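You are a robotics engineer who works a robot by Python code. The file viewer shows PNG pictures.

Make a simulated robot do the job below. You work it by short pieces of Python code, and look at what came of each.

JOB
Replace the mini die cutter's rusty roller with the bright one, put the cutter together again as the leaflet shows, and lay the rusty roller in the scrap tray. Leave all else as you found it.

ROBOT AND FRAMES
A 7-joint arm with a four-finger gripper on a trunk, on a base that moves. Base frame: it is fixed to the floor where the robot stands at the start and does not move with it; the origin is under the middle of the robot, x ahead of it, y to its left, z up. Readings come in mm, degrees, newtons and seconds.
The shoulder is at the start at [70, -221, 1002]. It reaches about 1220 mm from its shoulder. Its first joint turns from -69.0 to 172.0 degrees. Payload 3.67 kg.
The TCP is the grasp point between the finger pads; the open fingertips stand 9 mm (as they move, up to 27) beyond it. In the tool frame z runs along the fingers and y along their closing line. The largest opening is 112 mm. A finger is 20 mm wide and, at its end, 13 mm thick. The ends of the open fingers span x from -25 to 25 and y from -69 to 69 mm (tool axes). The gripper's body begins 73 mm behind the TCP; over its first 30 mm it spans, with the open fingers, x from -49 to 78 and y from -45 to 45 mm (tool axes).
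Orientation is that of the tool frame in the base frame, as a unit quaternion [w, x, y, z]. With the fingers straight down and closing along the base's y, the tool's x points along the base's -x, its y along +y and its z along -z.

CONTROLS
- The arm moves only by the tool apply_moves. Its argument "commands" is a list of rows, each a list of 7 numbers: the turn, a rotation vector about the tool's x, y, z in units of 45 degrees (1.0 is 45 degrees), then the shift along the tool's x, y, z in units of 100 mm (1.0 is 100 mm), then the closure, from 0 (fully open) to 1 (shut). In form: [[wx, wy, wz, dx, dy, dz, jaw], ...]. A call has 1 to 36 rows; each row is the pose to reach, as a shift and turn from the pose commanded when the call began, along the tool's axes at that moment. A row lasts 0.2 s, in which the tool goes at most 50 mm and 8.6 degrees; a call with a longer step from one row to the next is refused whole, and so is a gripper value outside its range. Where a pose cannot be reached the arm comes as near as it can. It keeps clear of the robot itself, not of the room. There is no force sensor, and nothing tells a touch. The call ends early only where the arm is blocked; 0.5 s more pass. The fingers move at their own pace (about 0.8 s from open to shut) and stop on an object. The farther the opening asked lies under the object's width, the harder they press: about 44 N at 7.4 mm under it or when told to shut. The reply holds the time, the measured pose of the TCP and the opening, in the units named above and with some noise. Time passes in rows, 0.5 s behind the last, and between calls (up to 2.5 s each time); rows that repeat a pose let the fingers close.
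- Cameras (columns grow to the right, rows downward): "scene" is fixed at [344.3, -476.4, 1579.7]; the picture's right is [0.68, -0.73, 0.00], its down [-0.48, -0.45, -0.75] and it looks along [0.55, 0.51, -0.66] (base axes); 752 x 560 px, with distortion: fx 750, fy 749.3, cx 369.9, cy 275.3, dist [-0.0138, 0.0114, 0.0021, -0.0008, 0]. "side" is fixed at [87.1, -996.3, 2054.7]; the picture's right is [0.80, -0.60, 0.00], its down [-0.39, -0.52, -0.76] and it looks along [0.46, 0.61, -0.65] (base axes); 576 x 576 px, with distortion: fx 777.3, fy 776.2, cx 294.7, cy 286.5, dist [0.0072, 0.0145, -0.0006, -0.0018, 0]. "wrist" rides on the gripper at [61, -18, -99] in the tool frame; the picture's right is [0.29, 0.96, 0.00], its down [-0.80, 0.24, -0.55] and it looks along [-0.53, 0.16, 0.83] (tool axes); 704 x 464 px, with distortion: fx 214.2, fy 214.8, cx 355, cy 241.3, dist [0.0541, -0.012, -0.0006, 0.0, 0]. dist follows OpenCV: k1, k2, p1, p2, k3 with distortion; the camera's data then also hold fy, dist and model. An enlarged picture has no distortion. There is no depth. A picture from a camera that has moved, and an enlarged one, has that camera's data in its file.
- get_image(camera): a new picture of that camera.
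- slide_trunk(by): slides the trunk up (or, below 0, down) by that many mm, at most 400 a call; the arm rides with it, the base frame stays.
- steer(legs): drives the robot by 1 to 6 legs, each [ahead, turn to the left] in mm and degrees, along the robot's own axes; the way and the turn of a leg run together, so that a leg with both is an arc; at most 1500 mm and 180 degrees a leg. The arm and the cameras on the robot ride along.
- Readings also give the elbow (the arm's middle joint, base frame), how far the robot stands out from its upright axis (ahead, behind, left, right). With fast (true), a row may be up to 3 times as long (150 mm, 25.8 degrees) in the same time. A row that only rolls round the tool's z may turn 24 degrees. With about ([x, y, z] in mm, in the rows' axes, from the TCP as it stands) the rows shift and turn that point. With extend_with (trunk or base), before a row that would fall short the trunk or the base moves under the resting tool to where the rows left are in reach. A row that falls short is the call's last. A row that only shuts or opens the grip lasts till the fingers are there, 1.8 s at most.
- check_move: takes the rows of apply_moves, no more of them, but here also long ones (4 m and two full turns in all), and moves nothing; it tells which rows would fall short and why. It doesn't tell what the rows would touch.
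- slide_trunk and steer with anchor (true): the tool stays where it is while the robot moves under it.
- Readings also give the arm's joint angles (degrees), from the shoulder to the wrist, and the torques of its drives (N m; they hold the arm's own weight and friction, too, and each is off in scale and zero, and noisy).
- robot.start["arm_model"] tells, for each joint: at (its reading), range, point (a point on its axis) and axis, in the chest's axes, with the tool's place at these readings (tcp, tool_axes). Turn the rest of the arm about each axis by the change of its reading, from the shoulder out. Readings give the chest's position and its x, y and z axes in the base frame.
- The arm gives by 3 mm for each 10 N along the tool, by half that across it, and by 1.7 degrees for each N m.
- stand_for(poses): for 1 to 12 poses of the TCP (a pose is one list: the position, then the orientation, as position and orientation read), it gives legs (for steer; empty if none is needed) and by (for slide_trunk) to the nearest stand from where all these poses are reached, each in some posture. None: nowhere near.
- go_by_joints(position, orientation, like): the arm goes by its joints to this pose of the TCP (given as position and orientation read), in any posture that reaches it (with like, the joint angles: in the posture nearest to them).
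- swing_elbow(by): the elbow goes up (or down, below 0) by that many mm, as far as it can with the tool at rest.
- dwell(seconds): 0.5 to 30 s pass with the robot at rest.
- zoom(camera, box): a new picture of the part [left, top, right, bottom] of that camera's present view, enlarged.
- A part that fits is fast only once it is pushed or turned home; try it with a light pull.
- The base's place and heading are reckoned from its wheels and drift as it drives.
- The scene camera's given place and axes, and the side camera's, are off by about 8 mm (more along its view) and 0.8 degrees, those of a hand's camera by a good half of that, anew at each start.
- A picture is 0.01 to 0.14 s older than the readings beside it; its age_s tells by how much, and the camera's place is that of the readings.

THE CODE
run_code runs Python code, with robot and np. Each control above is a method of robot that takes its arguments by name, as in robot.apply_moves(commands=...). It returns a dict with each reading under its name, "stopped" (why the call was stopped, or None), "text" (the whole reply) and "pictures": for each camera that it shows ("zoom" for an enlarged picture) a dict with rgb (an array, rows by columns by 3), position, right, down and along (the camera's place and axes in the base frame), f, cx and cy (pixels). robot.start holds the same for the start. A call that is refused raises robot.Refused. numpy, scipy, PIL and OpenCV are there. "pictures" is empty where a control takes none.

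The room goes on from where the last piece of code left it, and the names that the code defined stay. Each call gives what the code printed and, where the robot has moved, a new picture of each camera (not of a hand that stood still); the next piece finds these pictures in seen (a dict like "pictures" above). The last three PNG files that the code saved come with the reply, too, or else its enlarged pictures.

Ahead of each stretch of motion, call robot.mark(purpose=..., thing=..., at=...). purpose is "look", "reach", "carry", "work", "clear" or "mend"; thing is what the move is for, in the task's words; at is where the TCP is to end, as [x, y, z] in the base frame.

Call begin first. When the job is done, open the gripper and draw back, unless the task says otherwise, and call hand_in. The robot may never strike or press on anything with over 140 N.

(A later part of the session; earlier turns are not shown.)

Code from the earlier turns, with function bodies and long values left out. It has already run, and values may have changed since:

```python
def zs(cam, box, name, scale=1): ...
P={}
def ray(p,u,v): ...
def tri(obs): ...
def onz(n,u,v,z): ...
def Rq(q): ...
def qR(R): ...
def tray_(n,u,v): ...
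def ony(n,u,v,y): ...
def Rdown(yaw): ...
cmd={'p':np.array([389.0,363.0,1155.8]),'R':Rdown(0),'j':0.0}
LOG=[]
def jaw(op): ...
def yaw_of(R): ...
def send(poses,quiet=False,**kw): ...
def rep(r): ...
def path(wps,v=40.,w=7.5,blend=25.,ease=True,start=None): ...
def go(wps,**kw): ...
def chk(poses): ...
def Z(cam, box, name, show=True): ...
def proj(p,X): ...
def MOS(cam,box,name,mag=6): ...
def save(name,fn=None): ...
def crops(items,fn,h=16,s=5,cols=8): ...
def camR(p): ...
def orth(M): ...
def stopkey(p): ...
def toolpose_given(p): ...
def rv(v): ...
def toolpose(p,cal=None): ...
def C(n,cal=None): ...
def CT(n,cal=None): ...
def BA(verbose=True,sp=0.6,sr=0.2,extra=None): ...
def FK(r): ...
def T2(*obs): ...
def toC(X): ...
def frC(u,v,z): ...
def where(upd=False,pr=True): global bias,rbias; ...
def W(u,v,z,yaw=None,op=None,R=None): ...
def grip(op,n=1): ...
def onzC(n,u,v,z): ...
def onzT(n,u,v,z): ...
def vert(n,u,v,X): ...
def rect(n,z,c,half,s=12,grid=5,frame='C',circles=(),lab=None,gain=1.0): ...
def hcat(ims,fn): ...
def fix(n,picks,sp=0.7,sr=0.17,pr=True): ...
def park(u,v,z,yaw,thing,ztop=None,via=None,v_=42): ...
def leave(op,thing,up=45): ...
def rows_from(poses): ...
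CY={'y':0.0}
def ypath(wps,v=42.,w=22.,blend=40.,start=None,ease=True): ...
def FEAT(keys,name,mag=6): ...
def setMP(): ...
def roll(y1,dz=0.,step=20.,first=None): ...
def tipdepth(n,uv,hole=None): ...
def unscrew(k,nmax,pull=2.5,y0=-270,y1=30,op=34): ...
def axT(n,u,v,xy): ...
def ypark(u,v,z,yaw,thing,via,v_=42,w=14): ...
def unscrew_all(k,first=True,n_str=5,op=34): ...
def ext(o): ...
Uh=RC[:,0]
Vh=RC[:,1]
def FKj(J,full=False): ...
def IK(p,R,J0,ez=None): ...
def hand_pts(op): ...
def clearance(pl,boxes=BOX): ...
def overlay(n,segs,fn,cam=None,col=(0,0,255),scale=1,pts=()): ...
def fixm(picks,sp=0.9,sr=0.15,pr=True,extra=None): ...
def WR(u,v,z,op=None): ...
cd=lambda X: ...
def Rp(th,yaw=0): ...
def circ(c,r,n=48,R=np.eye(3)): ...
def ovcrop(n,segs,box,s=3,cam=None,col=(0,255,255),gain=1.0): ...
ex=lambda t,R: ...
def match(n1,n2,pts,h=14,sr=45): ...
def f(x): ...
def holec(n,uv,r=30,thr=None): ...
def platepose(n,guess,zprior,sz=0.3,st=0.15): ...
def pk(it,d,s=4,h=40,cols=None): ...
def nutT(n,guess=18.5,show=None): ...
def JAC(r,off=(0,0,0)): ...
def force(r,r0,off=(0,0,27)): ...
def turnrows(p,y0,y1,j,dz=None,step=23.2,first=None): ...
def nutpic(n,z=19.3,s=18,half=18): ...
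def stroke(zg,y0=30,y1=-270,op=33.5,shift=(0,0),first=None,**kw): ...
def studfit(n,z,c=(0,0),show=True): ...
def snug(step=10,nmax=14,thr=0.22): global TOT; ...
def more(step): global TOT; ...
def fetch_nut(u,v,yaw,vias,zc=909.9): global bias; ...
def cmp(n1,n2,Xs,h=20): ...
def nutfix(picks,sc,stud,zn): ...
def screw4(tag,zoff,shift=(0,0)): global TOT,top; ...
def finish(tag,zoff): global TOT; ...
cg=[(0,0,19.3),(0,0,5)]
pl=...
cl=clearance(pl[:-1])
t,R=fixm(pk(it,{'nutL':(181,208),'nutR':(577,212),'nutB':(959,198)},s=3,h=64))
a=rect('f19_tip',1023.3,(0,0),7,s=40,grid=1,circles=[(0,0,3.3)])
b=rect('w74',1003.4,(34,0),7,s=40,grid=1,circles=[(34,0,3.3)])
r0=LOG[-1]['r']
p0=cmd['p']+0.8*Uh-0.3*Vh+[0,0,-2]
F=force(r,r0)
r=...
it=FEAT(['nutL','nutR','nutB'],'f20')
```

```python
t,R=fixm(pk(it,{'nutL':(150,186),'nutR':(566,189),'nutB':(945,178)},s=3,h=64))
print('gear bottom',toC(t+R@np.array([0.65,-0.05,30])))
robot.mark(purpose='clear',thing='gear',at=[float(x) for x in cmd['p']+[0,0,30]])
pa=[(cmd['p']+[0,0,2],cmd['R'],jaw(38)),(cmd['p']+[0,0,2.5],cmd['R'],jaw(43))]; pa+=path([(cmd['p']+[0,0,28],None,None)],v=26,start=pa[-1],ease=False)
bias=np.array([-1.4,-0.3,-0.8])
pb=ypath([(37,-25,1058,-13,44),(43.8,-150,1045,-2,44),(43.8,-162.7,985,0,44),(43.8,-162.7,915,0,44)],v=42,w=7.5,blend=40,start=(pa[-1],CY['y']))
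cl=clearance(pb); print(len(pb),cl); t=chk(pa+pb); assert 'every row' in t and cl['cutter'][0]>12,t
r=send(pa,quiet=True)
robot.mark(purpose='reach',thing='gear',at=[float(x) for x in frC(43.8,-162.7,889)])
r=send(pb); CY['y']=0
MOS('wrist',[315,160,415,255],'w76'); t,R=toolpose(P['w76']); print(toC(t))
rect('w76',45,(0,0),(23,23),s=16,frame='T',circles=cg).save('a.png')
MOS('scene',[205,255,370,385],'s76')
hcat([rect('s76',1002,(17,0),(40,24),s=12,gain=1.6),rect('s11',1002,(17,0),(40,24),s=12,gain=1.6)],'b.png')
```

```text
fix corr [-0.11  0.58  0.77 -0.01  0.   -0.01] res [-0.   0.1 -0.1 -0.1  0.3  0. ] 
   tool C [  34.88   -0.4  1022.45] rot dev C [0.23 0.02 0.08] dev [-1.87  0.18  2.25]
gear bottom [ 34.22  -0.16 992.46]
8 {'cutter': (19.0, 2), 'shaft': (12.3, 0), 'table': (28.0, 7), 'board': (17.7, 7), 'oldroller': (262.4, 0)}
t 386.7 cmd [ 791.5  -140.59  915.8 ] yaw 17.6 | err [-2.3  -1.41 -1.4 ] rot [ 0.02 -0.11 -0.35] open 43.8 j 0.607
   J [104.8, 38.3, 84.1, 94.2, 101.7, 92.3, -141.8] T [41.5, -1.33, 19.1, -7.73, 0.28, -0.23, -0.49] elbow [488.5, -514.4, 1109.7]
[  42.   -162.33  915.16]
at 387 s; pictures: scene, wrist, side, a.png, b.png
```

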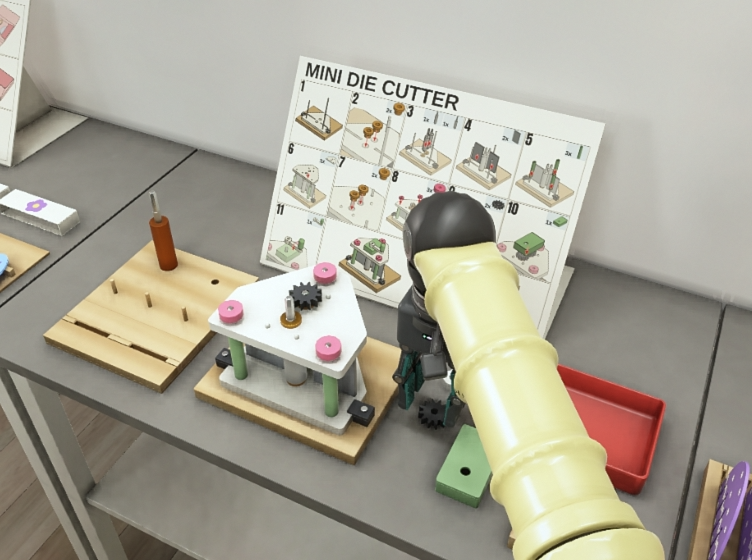

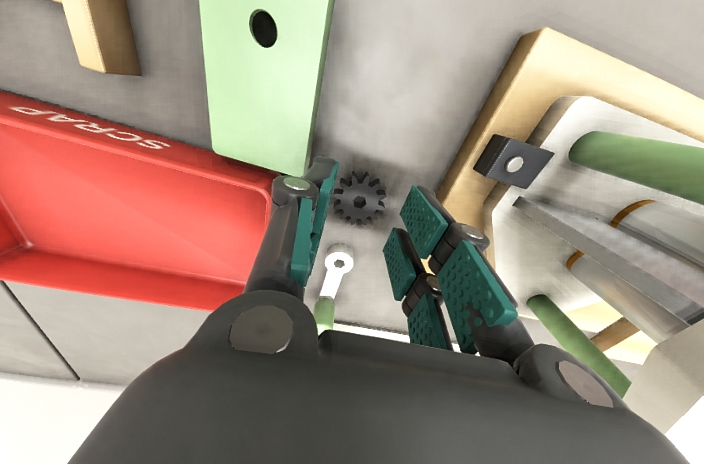

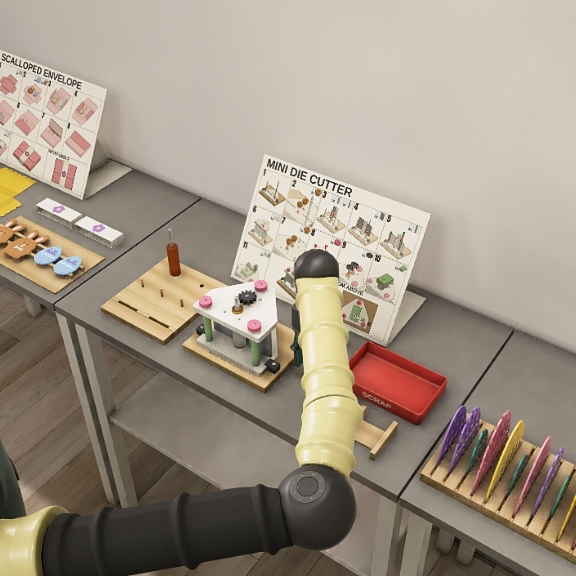

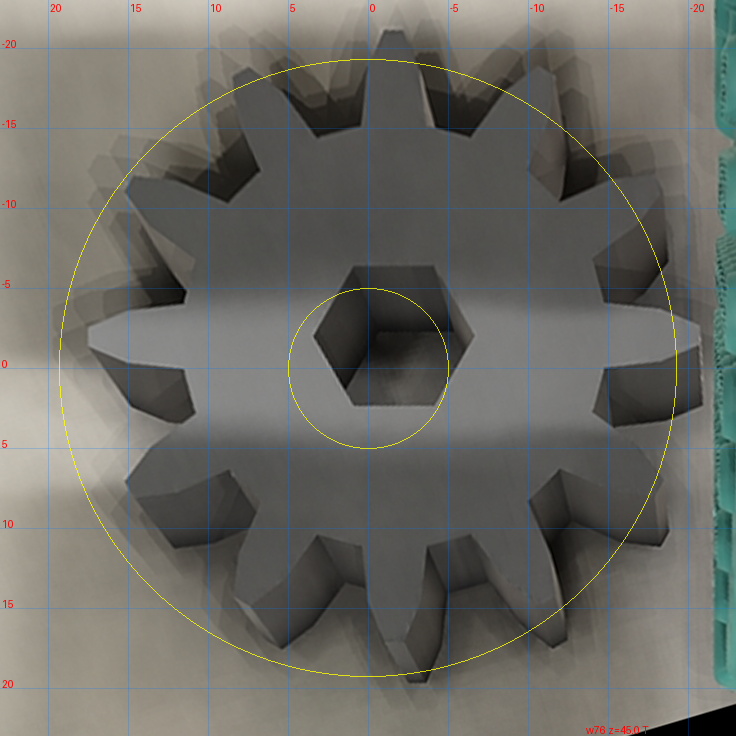

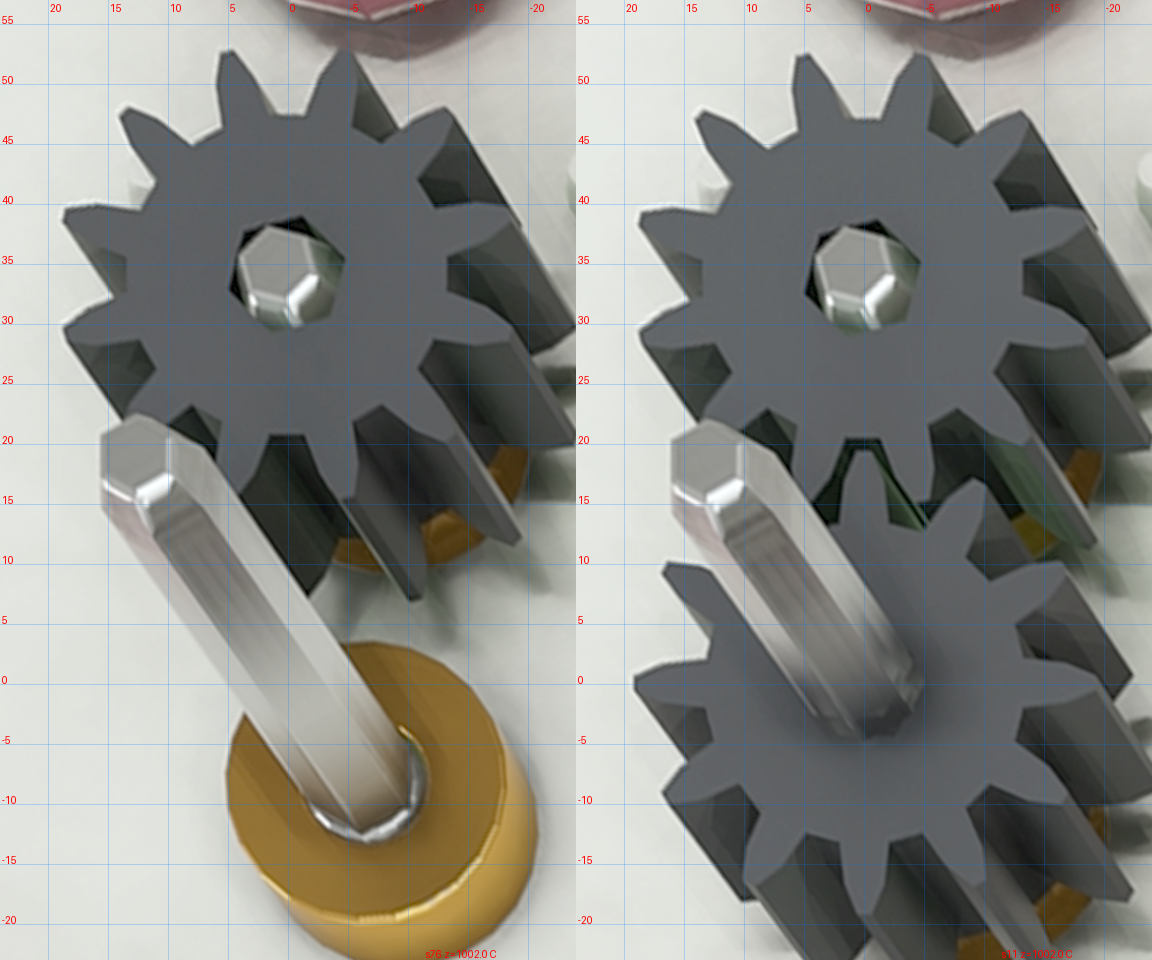

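```python
p=cmd['p']+1.0*Uh-1.5*Vh+[0,0,-26.8]
pl=path([(p+[0,0,16],None,None),(p,None,None)],v=10,blend=5)
r=send(pl+[(p,cmd['R'],jaw(26))])
MOS('wrist',[310,165,425,270],'w77'); t,R=toolpose(P['w77']); print(toC(t))
rect('w77',19.5,(0,0),(23,23),s=16,frame='T',circles=cg).save('a.png')
```

```text
t 388.8 cmd [ 792.9  -141.72  889.  ] yaw 17.6 | err [-2.6  -0.98 -0.3 ] rot [ 0.11  0.02 -0.24] open 33.8 j 0.768
   J [103.5, 38.6, 83.1, 94.5, 100.5, 90.6, -142.0] T [40.22, -1.32, 18.55, -7.44, 0.21, -0.14, -0.51] elbow [490.6, -516.1, 1096.9]
[  45.   -163.86  888.47]
at 389 s; pictures: scene, wrist, side, a.png
```

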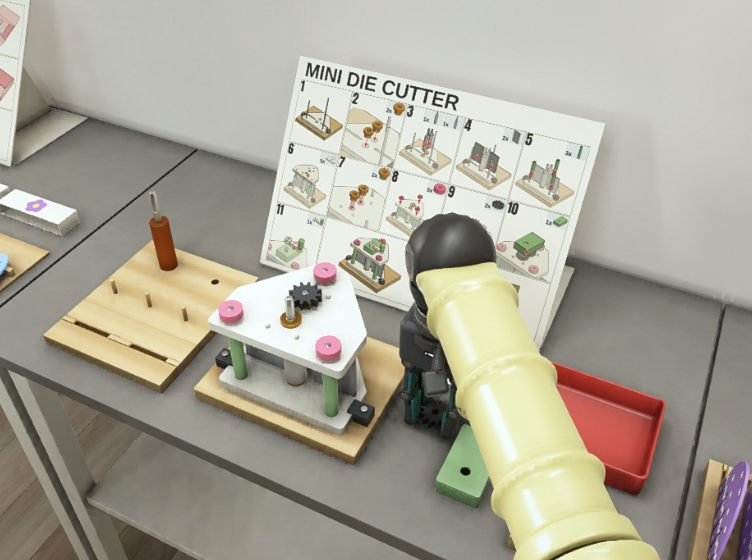

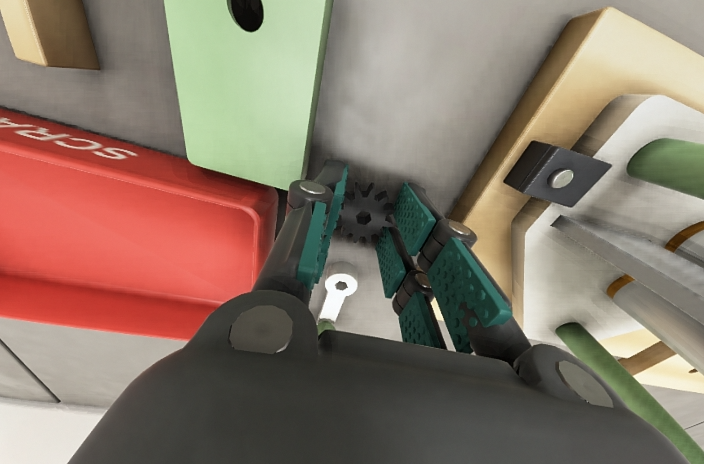

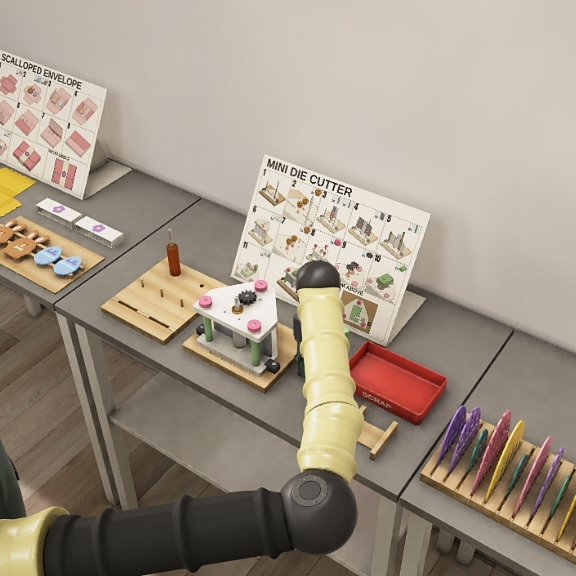

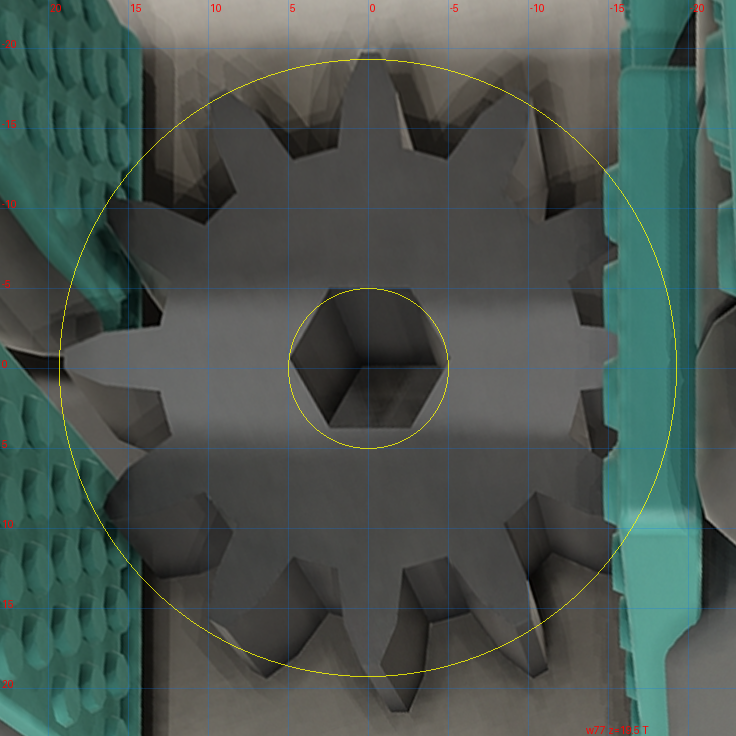

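```python
bias=np.array([-1.8,0.4,-0.8])
pl=ypath([(44,-163,935,0,None),(35,-150,1040,0,None),(5,-40,1074,0,None),(-0.25,-0.45,1071,0,None),(-0.25,-0.45,1056.5,0,None)],v=42,w=7.5,blend=35)
cl=clearance(pl[:-1]); print(cl); t=chk(pl); assert 'every row' in t and cl['cutter'][0]>10
robot.mark(purpose='carry',thing='gear',at=[float(x) for x in frC(0,-0.4,1022)])
r=send(pl); CY['y']=0
it=FEAT(['nutL','nutR','nutB'],'f21')
crops(it,'a.png',h=64,s=3,cols=5)
MOS('wrist',[310,165,425,270],'w78')
rect('w78',19.5,(0,0),(23,23),s=16,frame='T',circles=cg,gain=1.4).save('b.png')
```

```text
{'cutter': (20.3, 4), 'shaft': (20.1, 7), 'table': (23.6, 0), 'board': (27.2, 0), 'oldroller': (260.6, 7)}
t 391.2 cmd [ 700.85    0.05 1057.3 ] yaw 17.6 | err [-1.25 -2.65 -0.3 ] rot [ 0.13 -0.1  -0.24] open 33.8 j 0.768
   J [114.0, 28.1, 89.7, 96.4, 112.3, 98.2, -127.4] T [38.54, -0.54, 17.26, -10.91, 0.17, -0.17, -0.55] elbow [503.0, -433.4, 1193.0]
at 391 s; pictures: scene, wrist, side, a.png, b.png
```

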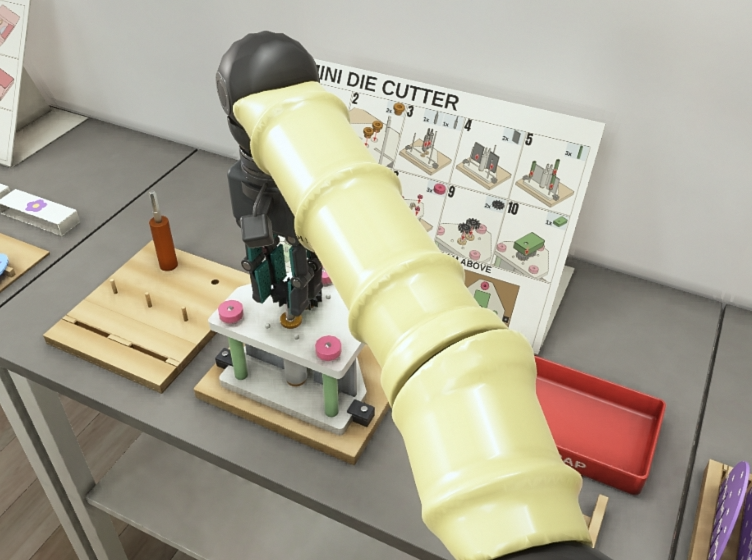

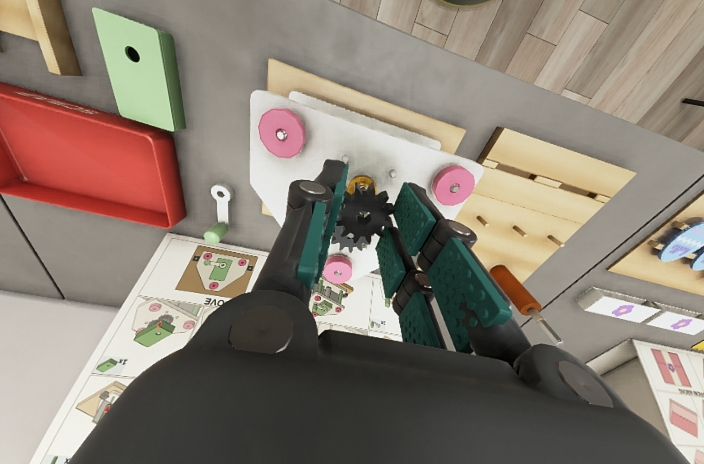

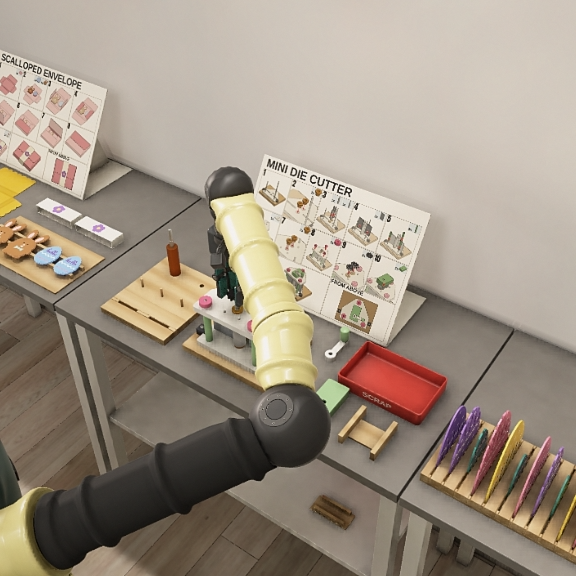

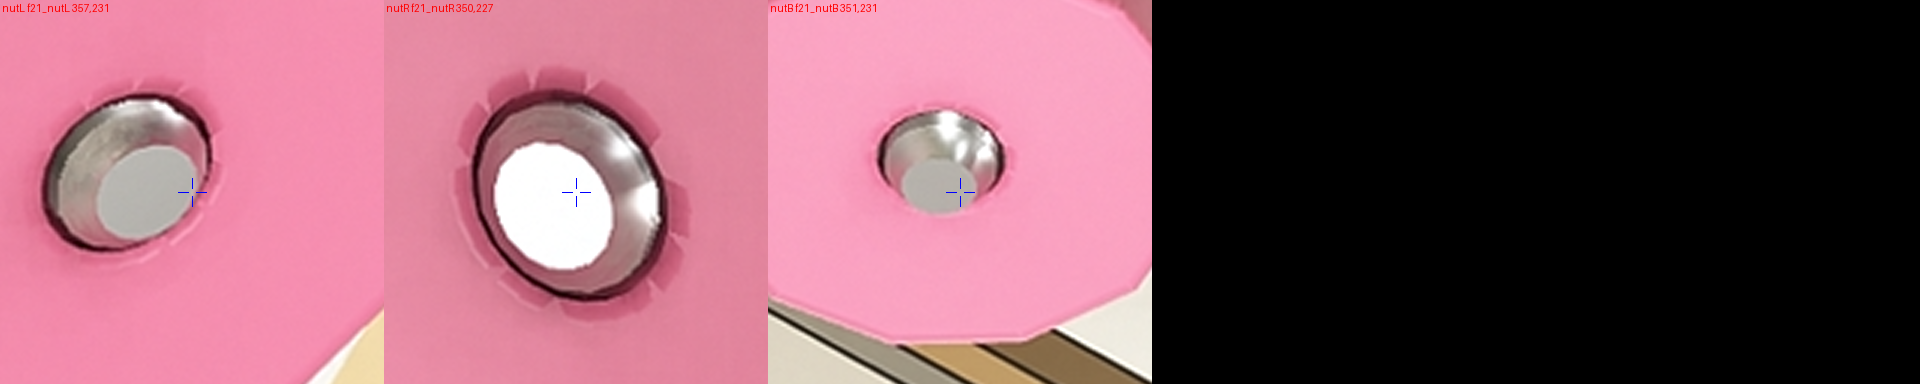

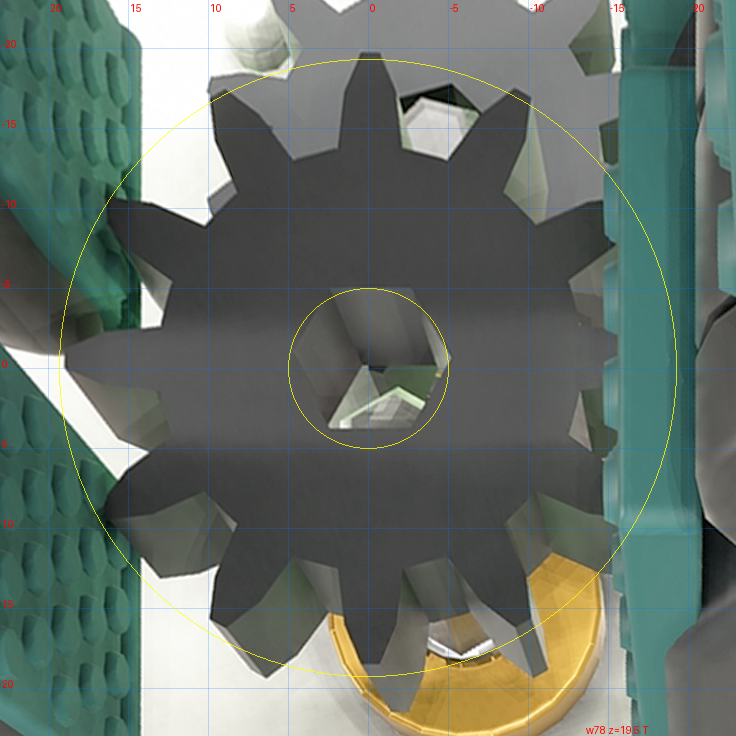

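```python
t,R=fixm(pk(it,{'nutL':(149,192),'nutR':(554,206),'nutB':(939,186)},s=3,h=64))
g=toC(t+R@np.array([-0.6,-0.05,29.5])); print('gear bottom',g)
rect('w78',1023.3,(0,0),7,s=40,grid=1,circles=[(0.35,-0.45,3.3)]).save('a.png')
```

```text
fix corr [-1.05  0.61  1.07  0.04  0.01 -0.01] res [-0.   0.2 -0.1 -0.3  0.4  0.2] 
   tool C [  -1.34   -1.89 1056.64] rot dev C [ 0.28 -0.09 -0.13] dev [-2.4  -1.3  -0.66]
gear bottom [  -0.69   -1.79 1027.14]
at 391 s; pictures: a.png
```

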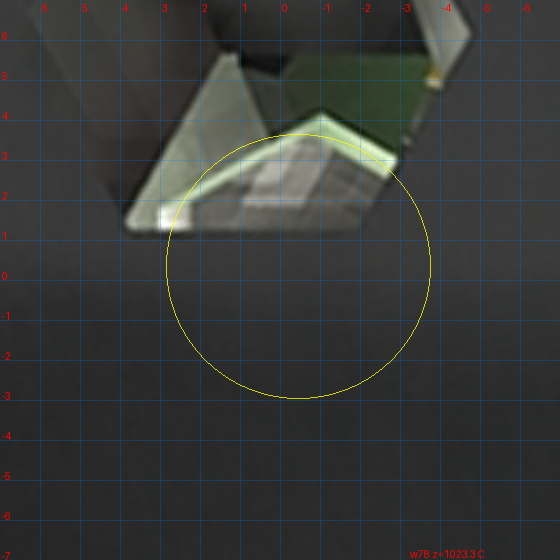

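```python
r0=LOG[-1]['r']
p0=cmd['p']+1.1*Uh+1.15*Vh+[0,0,-2]
r=send(path([(p0,None,None)],v=2.6,ease=False)+path([(p0+[0,0,-7],None,None)],v=3.5,start=(p0,cmd['R'],cmd['j']),ease=False))
F=force(r,r0); print(F)
if F[0][2]<4:
    robot.mark(purpose='work',thing='gear',at=[float(x) for x in frC(0,-0.4,1022)])
    d=np.clip(F[0][:2]*0.15,-0.5,0.5)
    r=send(path([(cmd['p']+d[0]*Uh+d[1]*Vh+[0,0,-20],None,None)],v=5,ease=False)); F=force(r,r0); print(F)
    if F[0][2]<4:
        r=send(path([(cmd['p']+[0,0,-8.3],None,None)],v=3,ease=False)); print(force(r,r0))
MOS('wrist',[310,165,425,270],'w79')
rect('w79',19.5,(0,0),(23,23),s=16,frame='T',circles=cg,gain=1.4).save('b.png')
it=FEAT(['nutL','nutR','nutB'],'f22')
crops(it,'a.png',h=64,s=3,cols=5)
```

```text
t 392.2 cmd [ 701.55    1.47 1048.3 ] yaw 17.6 | err [-1.05 -1.17 -1.2 ] rot [ 0.    0.   -0.24] open 33.8 j 0.768
   J [113.5, 28.0, 89.3, 96.7, 111.9, 97.7, -127.3] T [38.77, -0.65, 17.39, -11.35, -0.19, -0.67, -0.5] elbow [506.9, -431.5, 1189.2]
(array([-2.3, -0.7, -0.2]), array([-0.4, -0.6,  0.2, -0.7,  0.1,  0.3, -1. ]))
t 393.5 cmd [ 701.25    1.27 1028.3 ] yaw 17.6 | err [-0.85 -1.07 -0.3 ] rot [ 0.02 -0.11 -0.24] open 33.8 j 0.768
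   J [112.6, 28.4, 88.6, 98.0, 111.0, 96.4, -126.8] T [39.19, 0.21, 18.86, -10.13, 0.22, -0.32, -0.49] elbow [509.6, -438.7, 1184.2]
(array([ 0.1, -0.6, -2. ]), array([ 1.4, -2.4, -1.7, -2.7,  0.6,  0.6, -1.2]))
t 394.3 cmd [ 701.25    1.27 1020.  ] yaw 17.6 | err [-0.45 -0.27  0.7 ] rot [ 0.04 -0.23 -0.35] open 33.8 j 0.768
   J [112.3, 28.4, 88.4, 98.2, 110.6, 96.0, -126.7] T [34.43, -2.53, 14.93, -8.23, 0.49, -0.99, -0.55] elbow [512.0, -437.2, 1180.8]
(array([-0.6, -3.4,  6.7]), array([-0.3, -1.7, -0.4, -2.9,  0.7,  0.6, -0. ]))
at 394 s; pictures: scene, wrist, side, b.png, a.png
```

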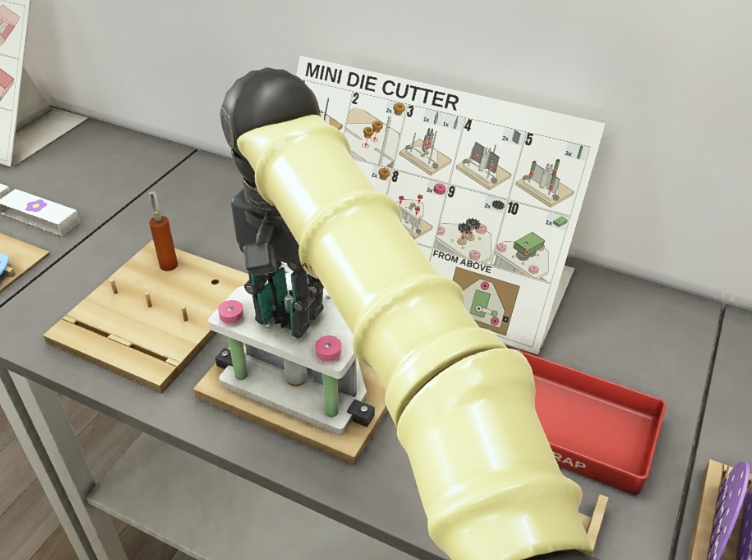

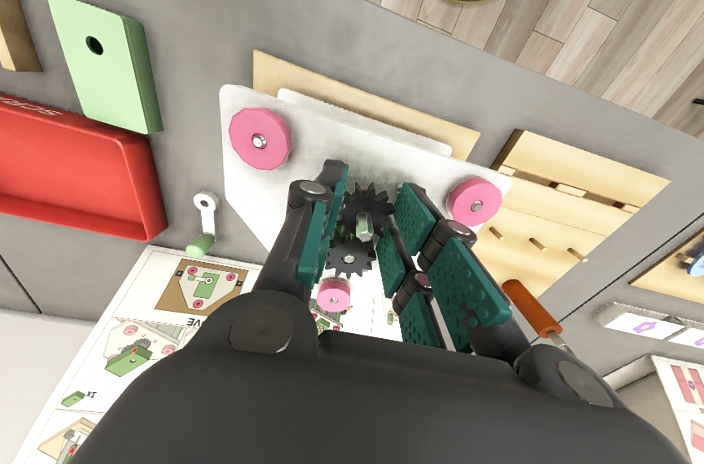

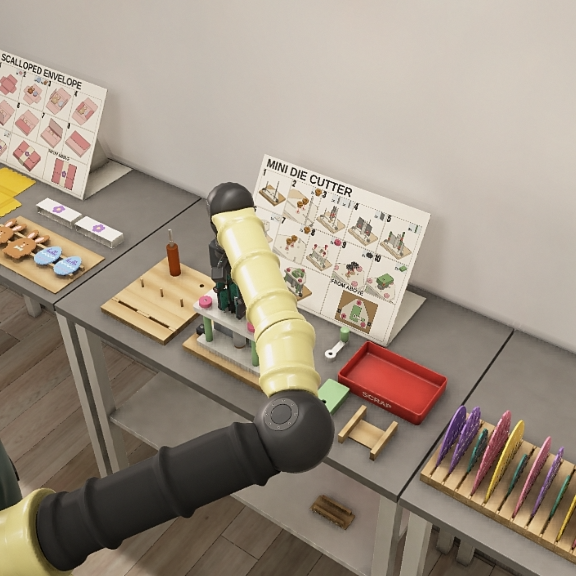

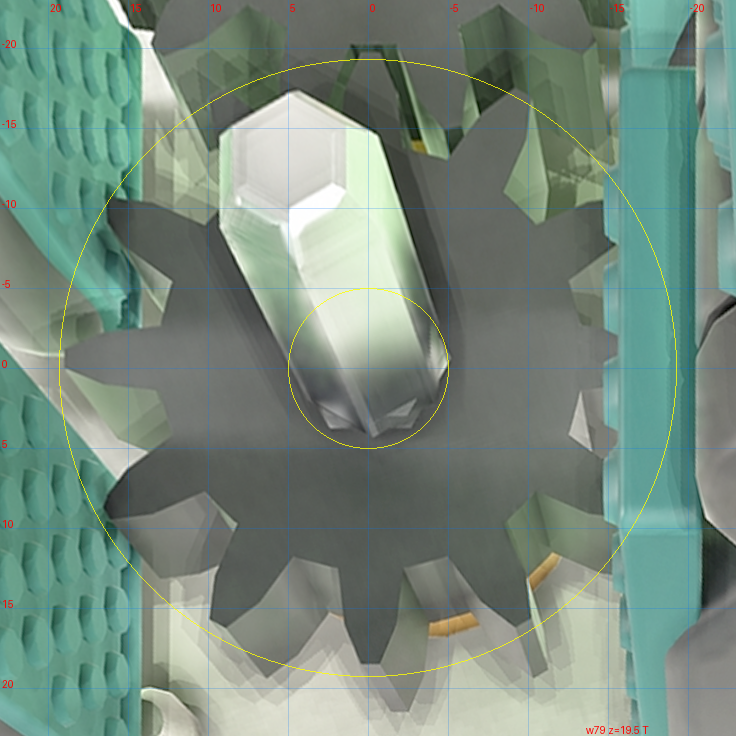

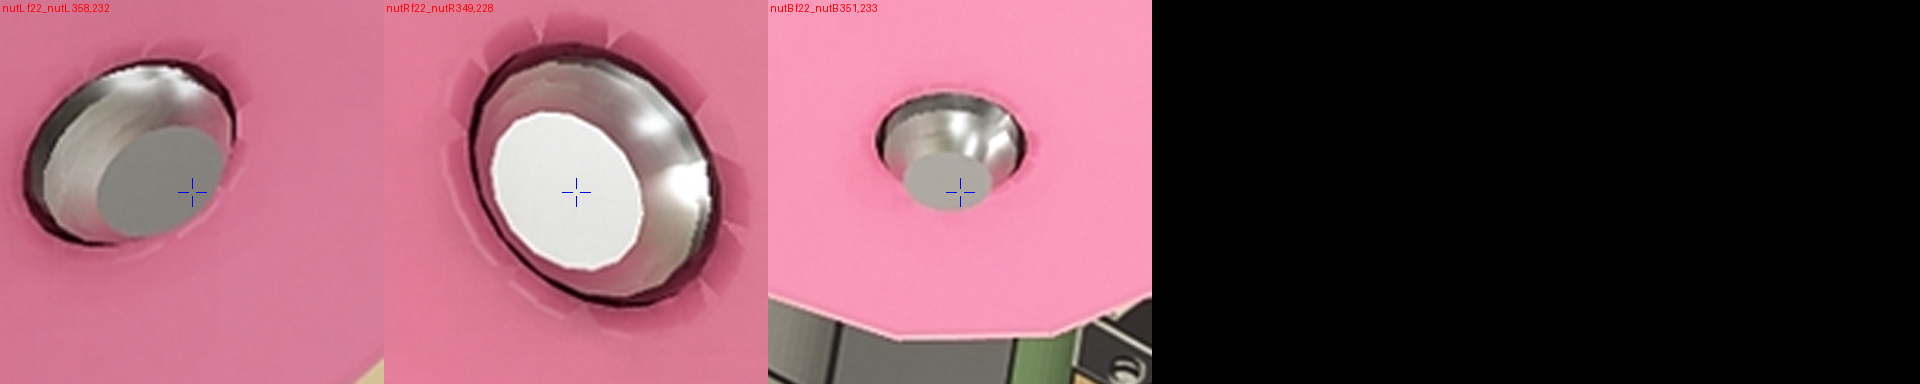

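```python
t,R=fixm(pk(it,{'nutL':(160,181),'nutR':(567,191),'nutB':(949,181)},s=3,h=64))
print('gear bottom',toC(t+R@np.array([-0.6,-0.05,29.5])))
robot.mark(purpose='clear',thing='gear',at=[float(x) for x in cmd['p']+[0,0,42]])
pa=[(cmd['p']+[0,0,2],cmd['R'],jaw(38)),(cmd['p']+[0,0,2.5],cmd['R'],jaw(43))]; pa+=path([(cmd['p']+[0,0,42],None,None)],v=22,start=pa[-1],ease=False)
bias=np.array([-1.7,-0.6,-0.6])
pb=ypath([(-1,-40,1068,0,50),(-5,-205,1035,0,62),(-5.6,-228,975,0,62),(-5.6,-228,918,0,62)],v=44,w=7.5,blend=40,start=(pa[-1],CY['y']))
cl=clearance(pb); print(len(pb),cl); t=chk(pa+pb); assert 'every row' in t and cl['cutter'][0]>12 and cl['shaft'][0]>6,t
r=send(pa,quiet=True)
robot.mark(purpose='reach',thing='cover',at=[float(x) for x in frC(-5.6,-228,888.5)])
r=send(pb); CY['y']=0
MOS('wrist',[300,115,440,290],'w80'); t,R=toolpose(P['w80']); print(toC(t))
rect('w80',37.5,(0,0),(48,32),s=10,frame='T',circles=[(17,0,5.5)]).save('a.png')
MOS('scene',[205,255,370,385],'s80')
hcat([rect('s80',1002,(17,0),(40,24),s=12,gain=1.6),rect('s11',1002,(17,0),(40,24),s=12,gain=1.6)],'b.png')
```

```text
fix corr [-0.34  0.39  0.82  0.    0.11 -0.01] res [ 0.3  0.2 -0.1  0.1 -0.1 -0.4] 
   tool C [   0.11    0.04 1022.17] rot dev C [ 0.13 -0.1  -0.16] dev [-2.01 -0.25  2.17]
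gear bottom [  0.76   0.06 992.67]
9 {'cutter': (23.7, 3), 'shaft': (14.1, 0), 'table': (31.0, 8), 'board': (74.0, 8), 'oldroller': (267.3, 0)}
t 398.2 cmd [ 764.45 -217.47  918.6 ] yaw 17.6 | err [-1.35 -2.03 -0.1 ] rot [-0.13  0.1  -0.11] open 62.0 j 0.446
   J [105.2, 46.5, 84.6, 98.8, 101.2, 94.2, -145.2] T [37.99, -4.45, 19.06, -7.12, 0.29, -0.19, -0.51] elbow [442.6, -573.1, 1097.4]
[  -6.5  -228.31  917.71]
at 398 s; pictures: scene, wrist, side, a.png, b.png
```

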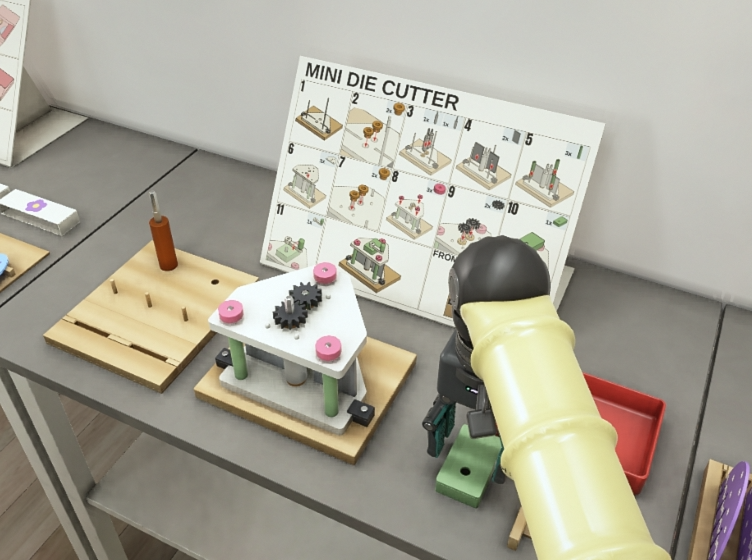

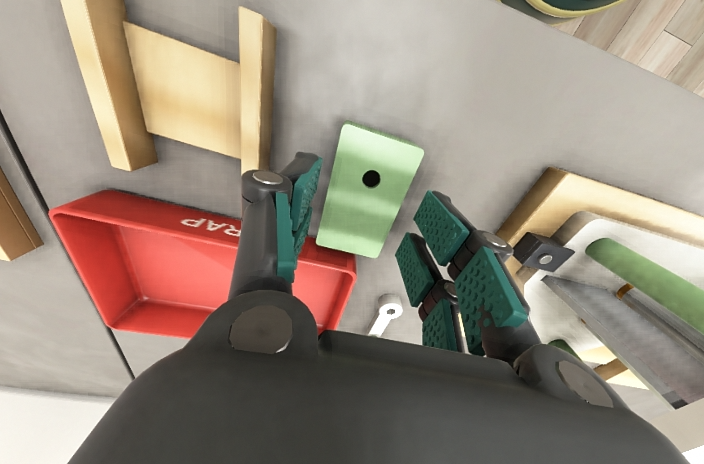

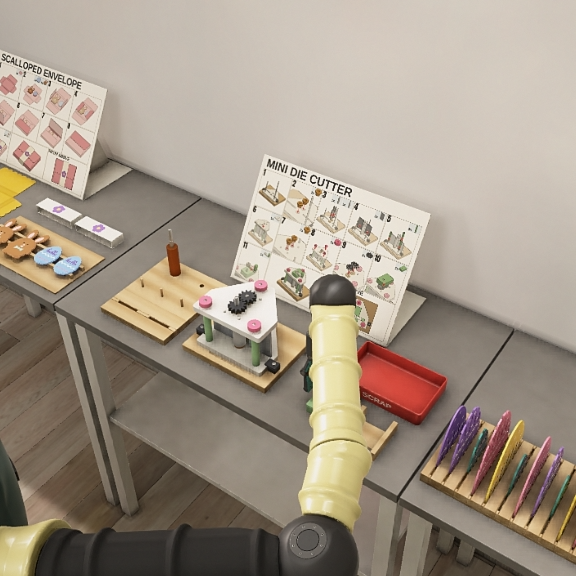

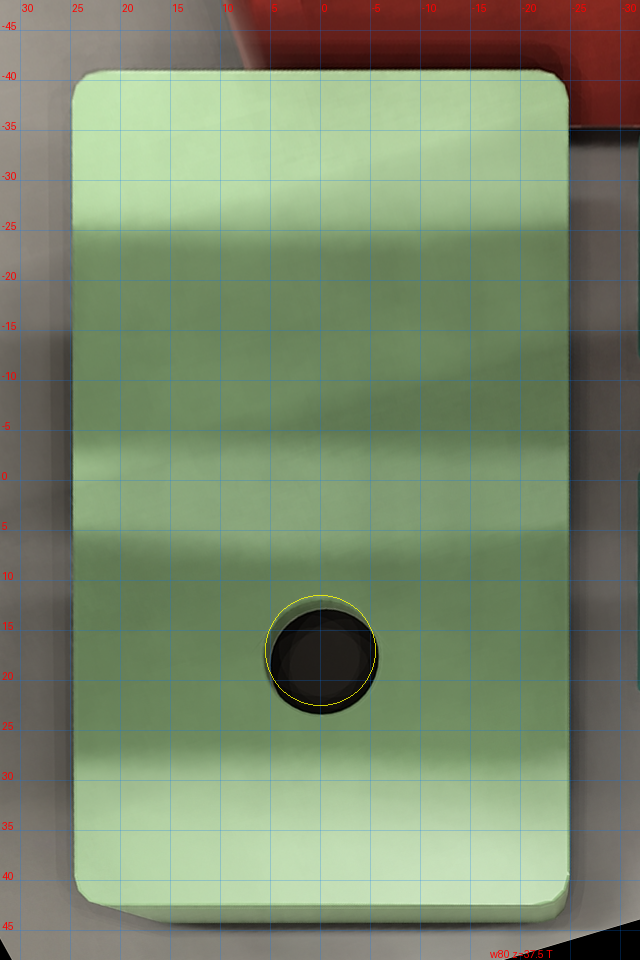

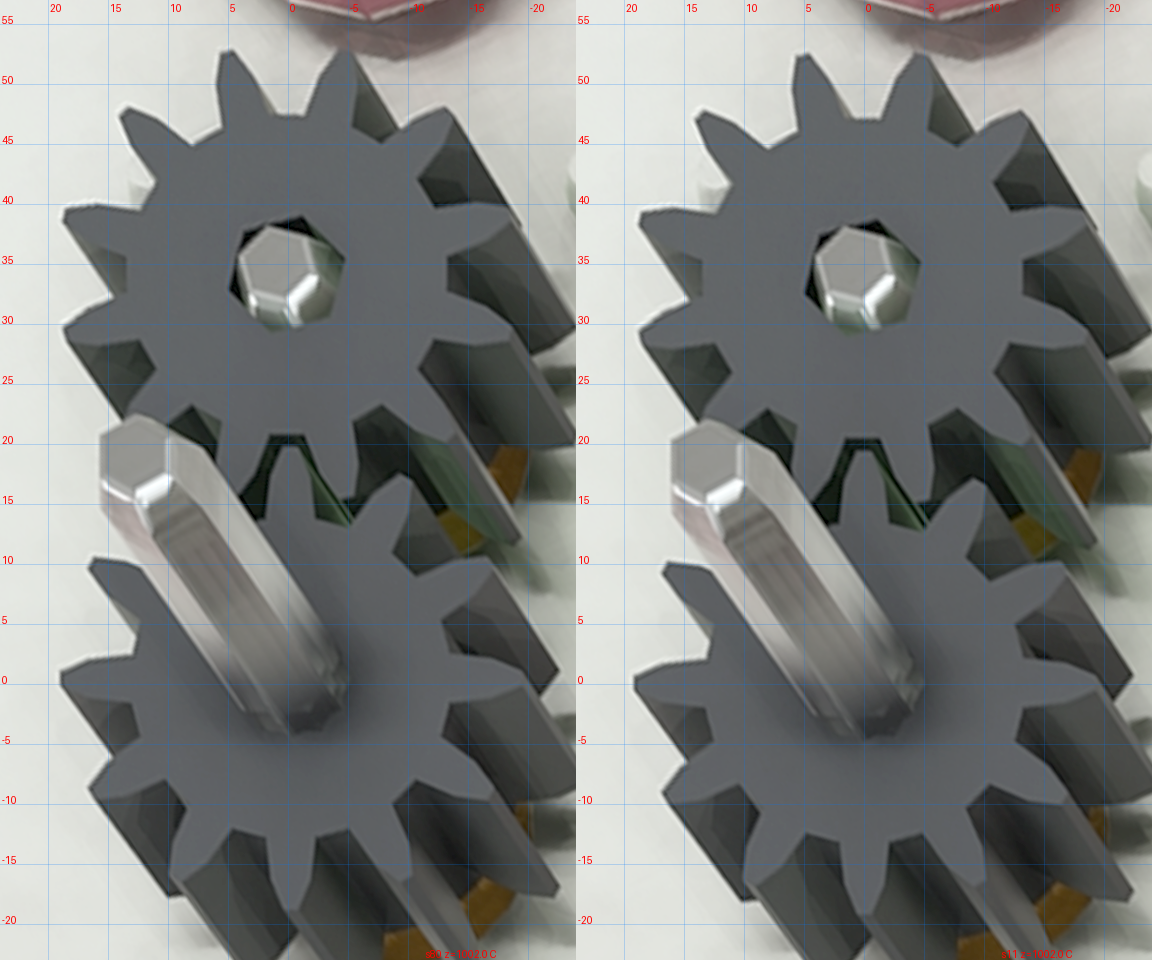

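```python
p=cmd['p']-0.8*Uh+0.1*Vh+[0,0,-29.8]
pl=path([(p,None,None)],v=11)
r=send(pl+[(p,cmd['R'],jaw(42))])
MOS('wrist',[295,120,460,320],'w81'); t,R=toolpose(P['w81']); print(toC(t))
hcat([rect('w81',8.6,(0,0),(48,32),s=10,frame='T',circles=[(17,0,5.75)]),rect('w12',8.6,(0,0),(48,32),s=10,frame='T',circles=[(17,0,5.75)])],'a.png')
rect('s9',1007.5,(17,0),(48,32),s=10,circles=[(0,0,5.75)]).save('b.png')
```

```text
t 400.0 cmd [ 763.66 -217.62  888.8 ] yaw 17.6 | err [-0.46 -0.08 -2.2 ] rot [ 0.26 -0.19 -0.11] open 50.0 j 0.625
   J [103.6, 47.0, 83.5, 99.8, 99.7, 91.6, -144.9] T [37.63, -3.85, 19.63, -6.8, 0.25, -0.17, -0.48] elbow [442.2, -579.2, 1086.1]
[  -5.6  -227.55  888.22]
at 400 s; pictures: scene, wrist, side, a.png, b.png
```

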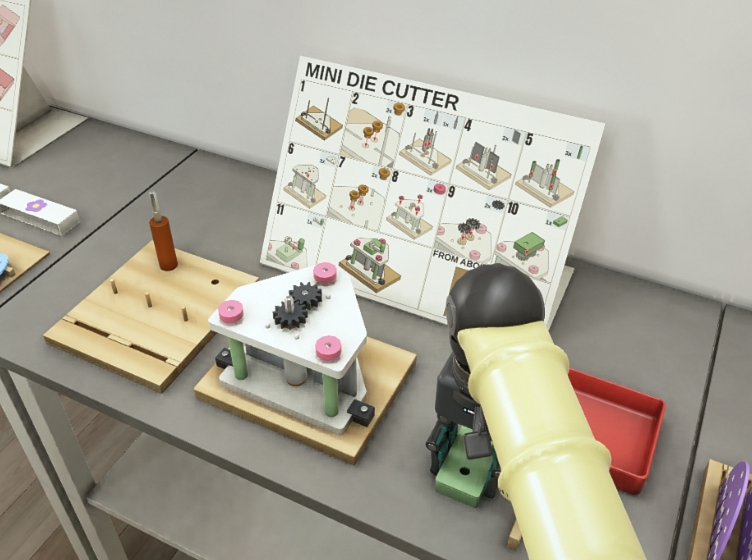

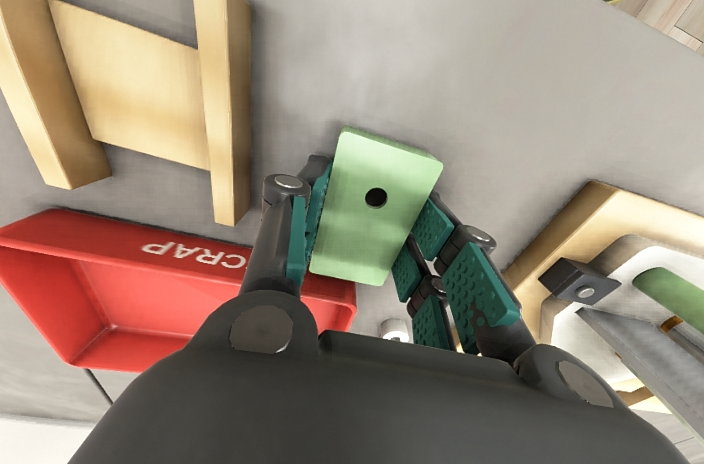

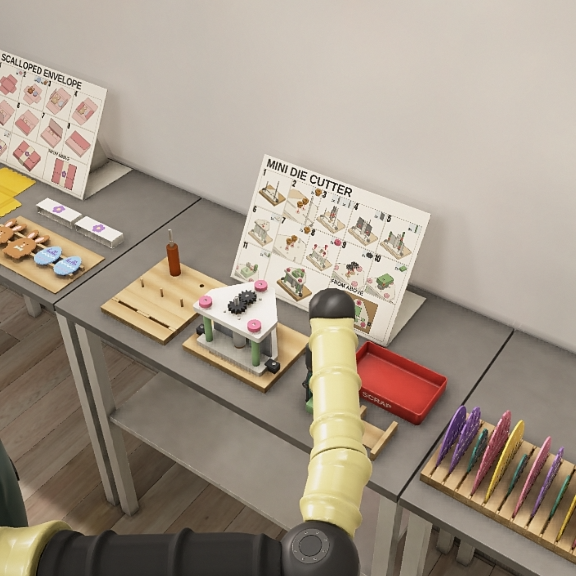

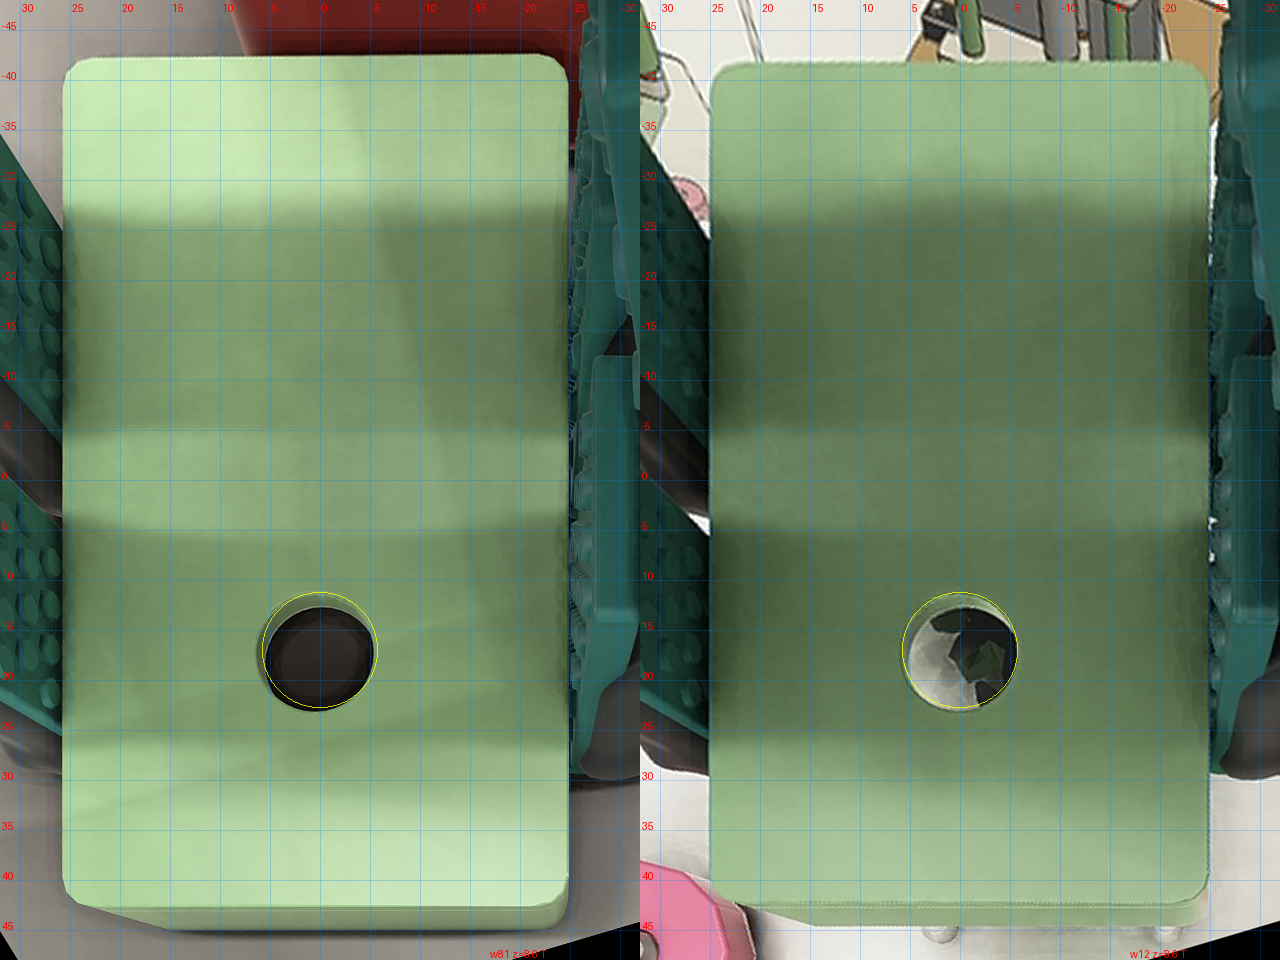

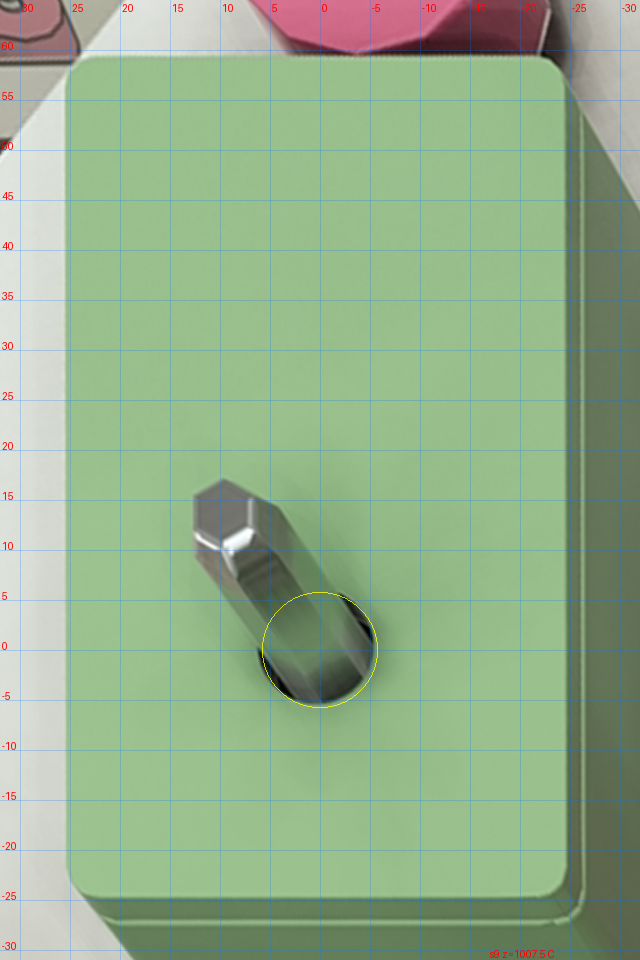

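```python
hcat([rect('s80',992,c,5,s=30,grid=1,circles=[(c[0],c[1],1.6)]) for c in [(-18.6,18.6),(-18.6,-18.6),(52.3,-18.6)]],'c.png')
bias=np.array([-2.0,-0.3,-0.8])
pl=ypath([(-5.6,-228,935,0,None),(0,-190,1040,0,None),(15,-45,1072,0,None),(17.9,-0.8,1068,0,None),(17.9,-0.8,1037,0,None)],v=42,w=7.5,blend=35)
cl=clearance(pl[:-2]); print(cl); t=chk(pl); assert 'every row' in t and cl['cutter'][0]>10
print([toC(p[0]+bias).round(0).tolist() for p in pl])
robot.mark(purpose='carry',thing='cover',at=[float(x) for x in frC(17.9,-0.8,1015)])
r=send(pl); CY['y']=0
it=FEAT(['nutL','nutR','nutB','tip'],'f23')
crops(it,'a.png',h=64,s=3,cols=5)
MOS('wrist',[295,120,460,320],'w82')
rect('w82',7.3,(0,0),(48,32),s=10,frame='T',circles=[(17.7,0.3,5.75)]).save('b.png')
```

```text
{'cutter': (27.7, 5), 'shaft': (19.4, 8), 'table': (22.1, 0), 'board': (82.5, 1), 'oldroller': (268.6, 8)}
[[-6.0, -228.0, 909.0], [-5.0, -223.0, 947.0], [-3.0, -211.0, 983.0], [-1.0, -197.0, 1018.0], [2.0, -173.0, 1041.0], [5.0, -137.0, 1052.0], [9.0, -100.0, 1060.0], [13.0, -63.0, 1068.0], [16.0, -25.0, 1070.0], [18.0, -1.0, 1054.0], [18.0, -1.0, 1037.0]]
t 402.7 cmd [ 718.45    5.9  1037.8 ] yaw 17.6 | err [-1.05  0.1  -0.4 ] rot [ 0.23  0.04 -0.24] open 50.0 j 0.625
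   J [112.6, 26.9, 88.8, 94.5, 111.0, 97.3, -128.7] T [40.35, 0.15, 18.44, -10.21, 0.27, -0.15, -0.56] elbow [513.0, -422.0, 1186.3]
at 403 s; pictures: scene, wrist, side, c.png, a.png, b.png
```

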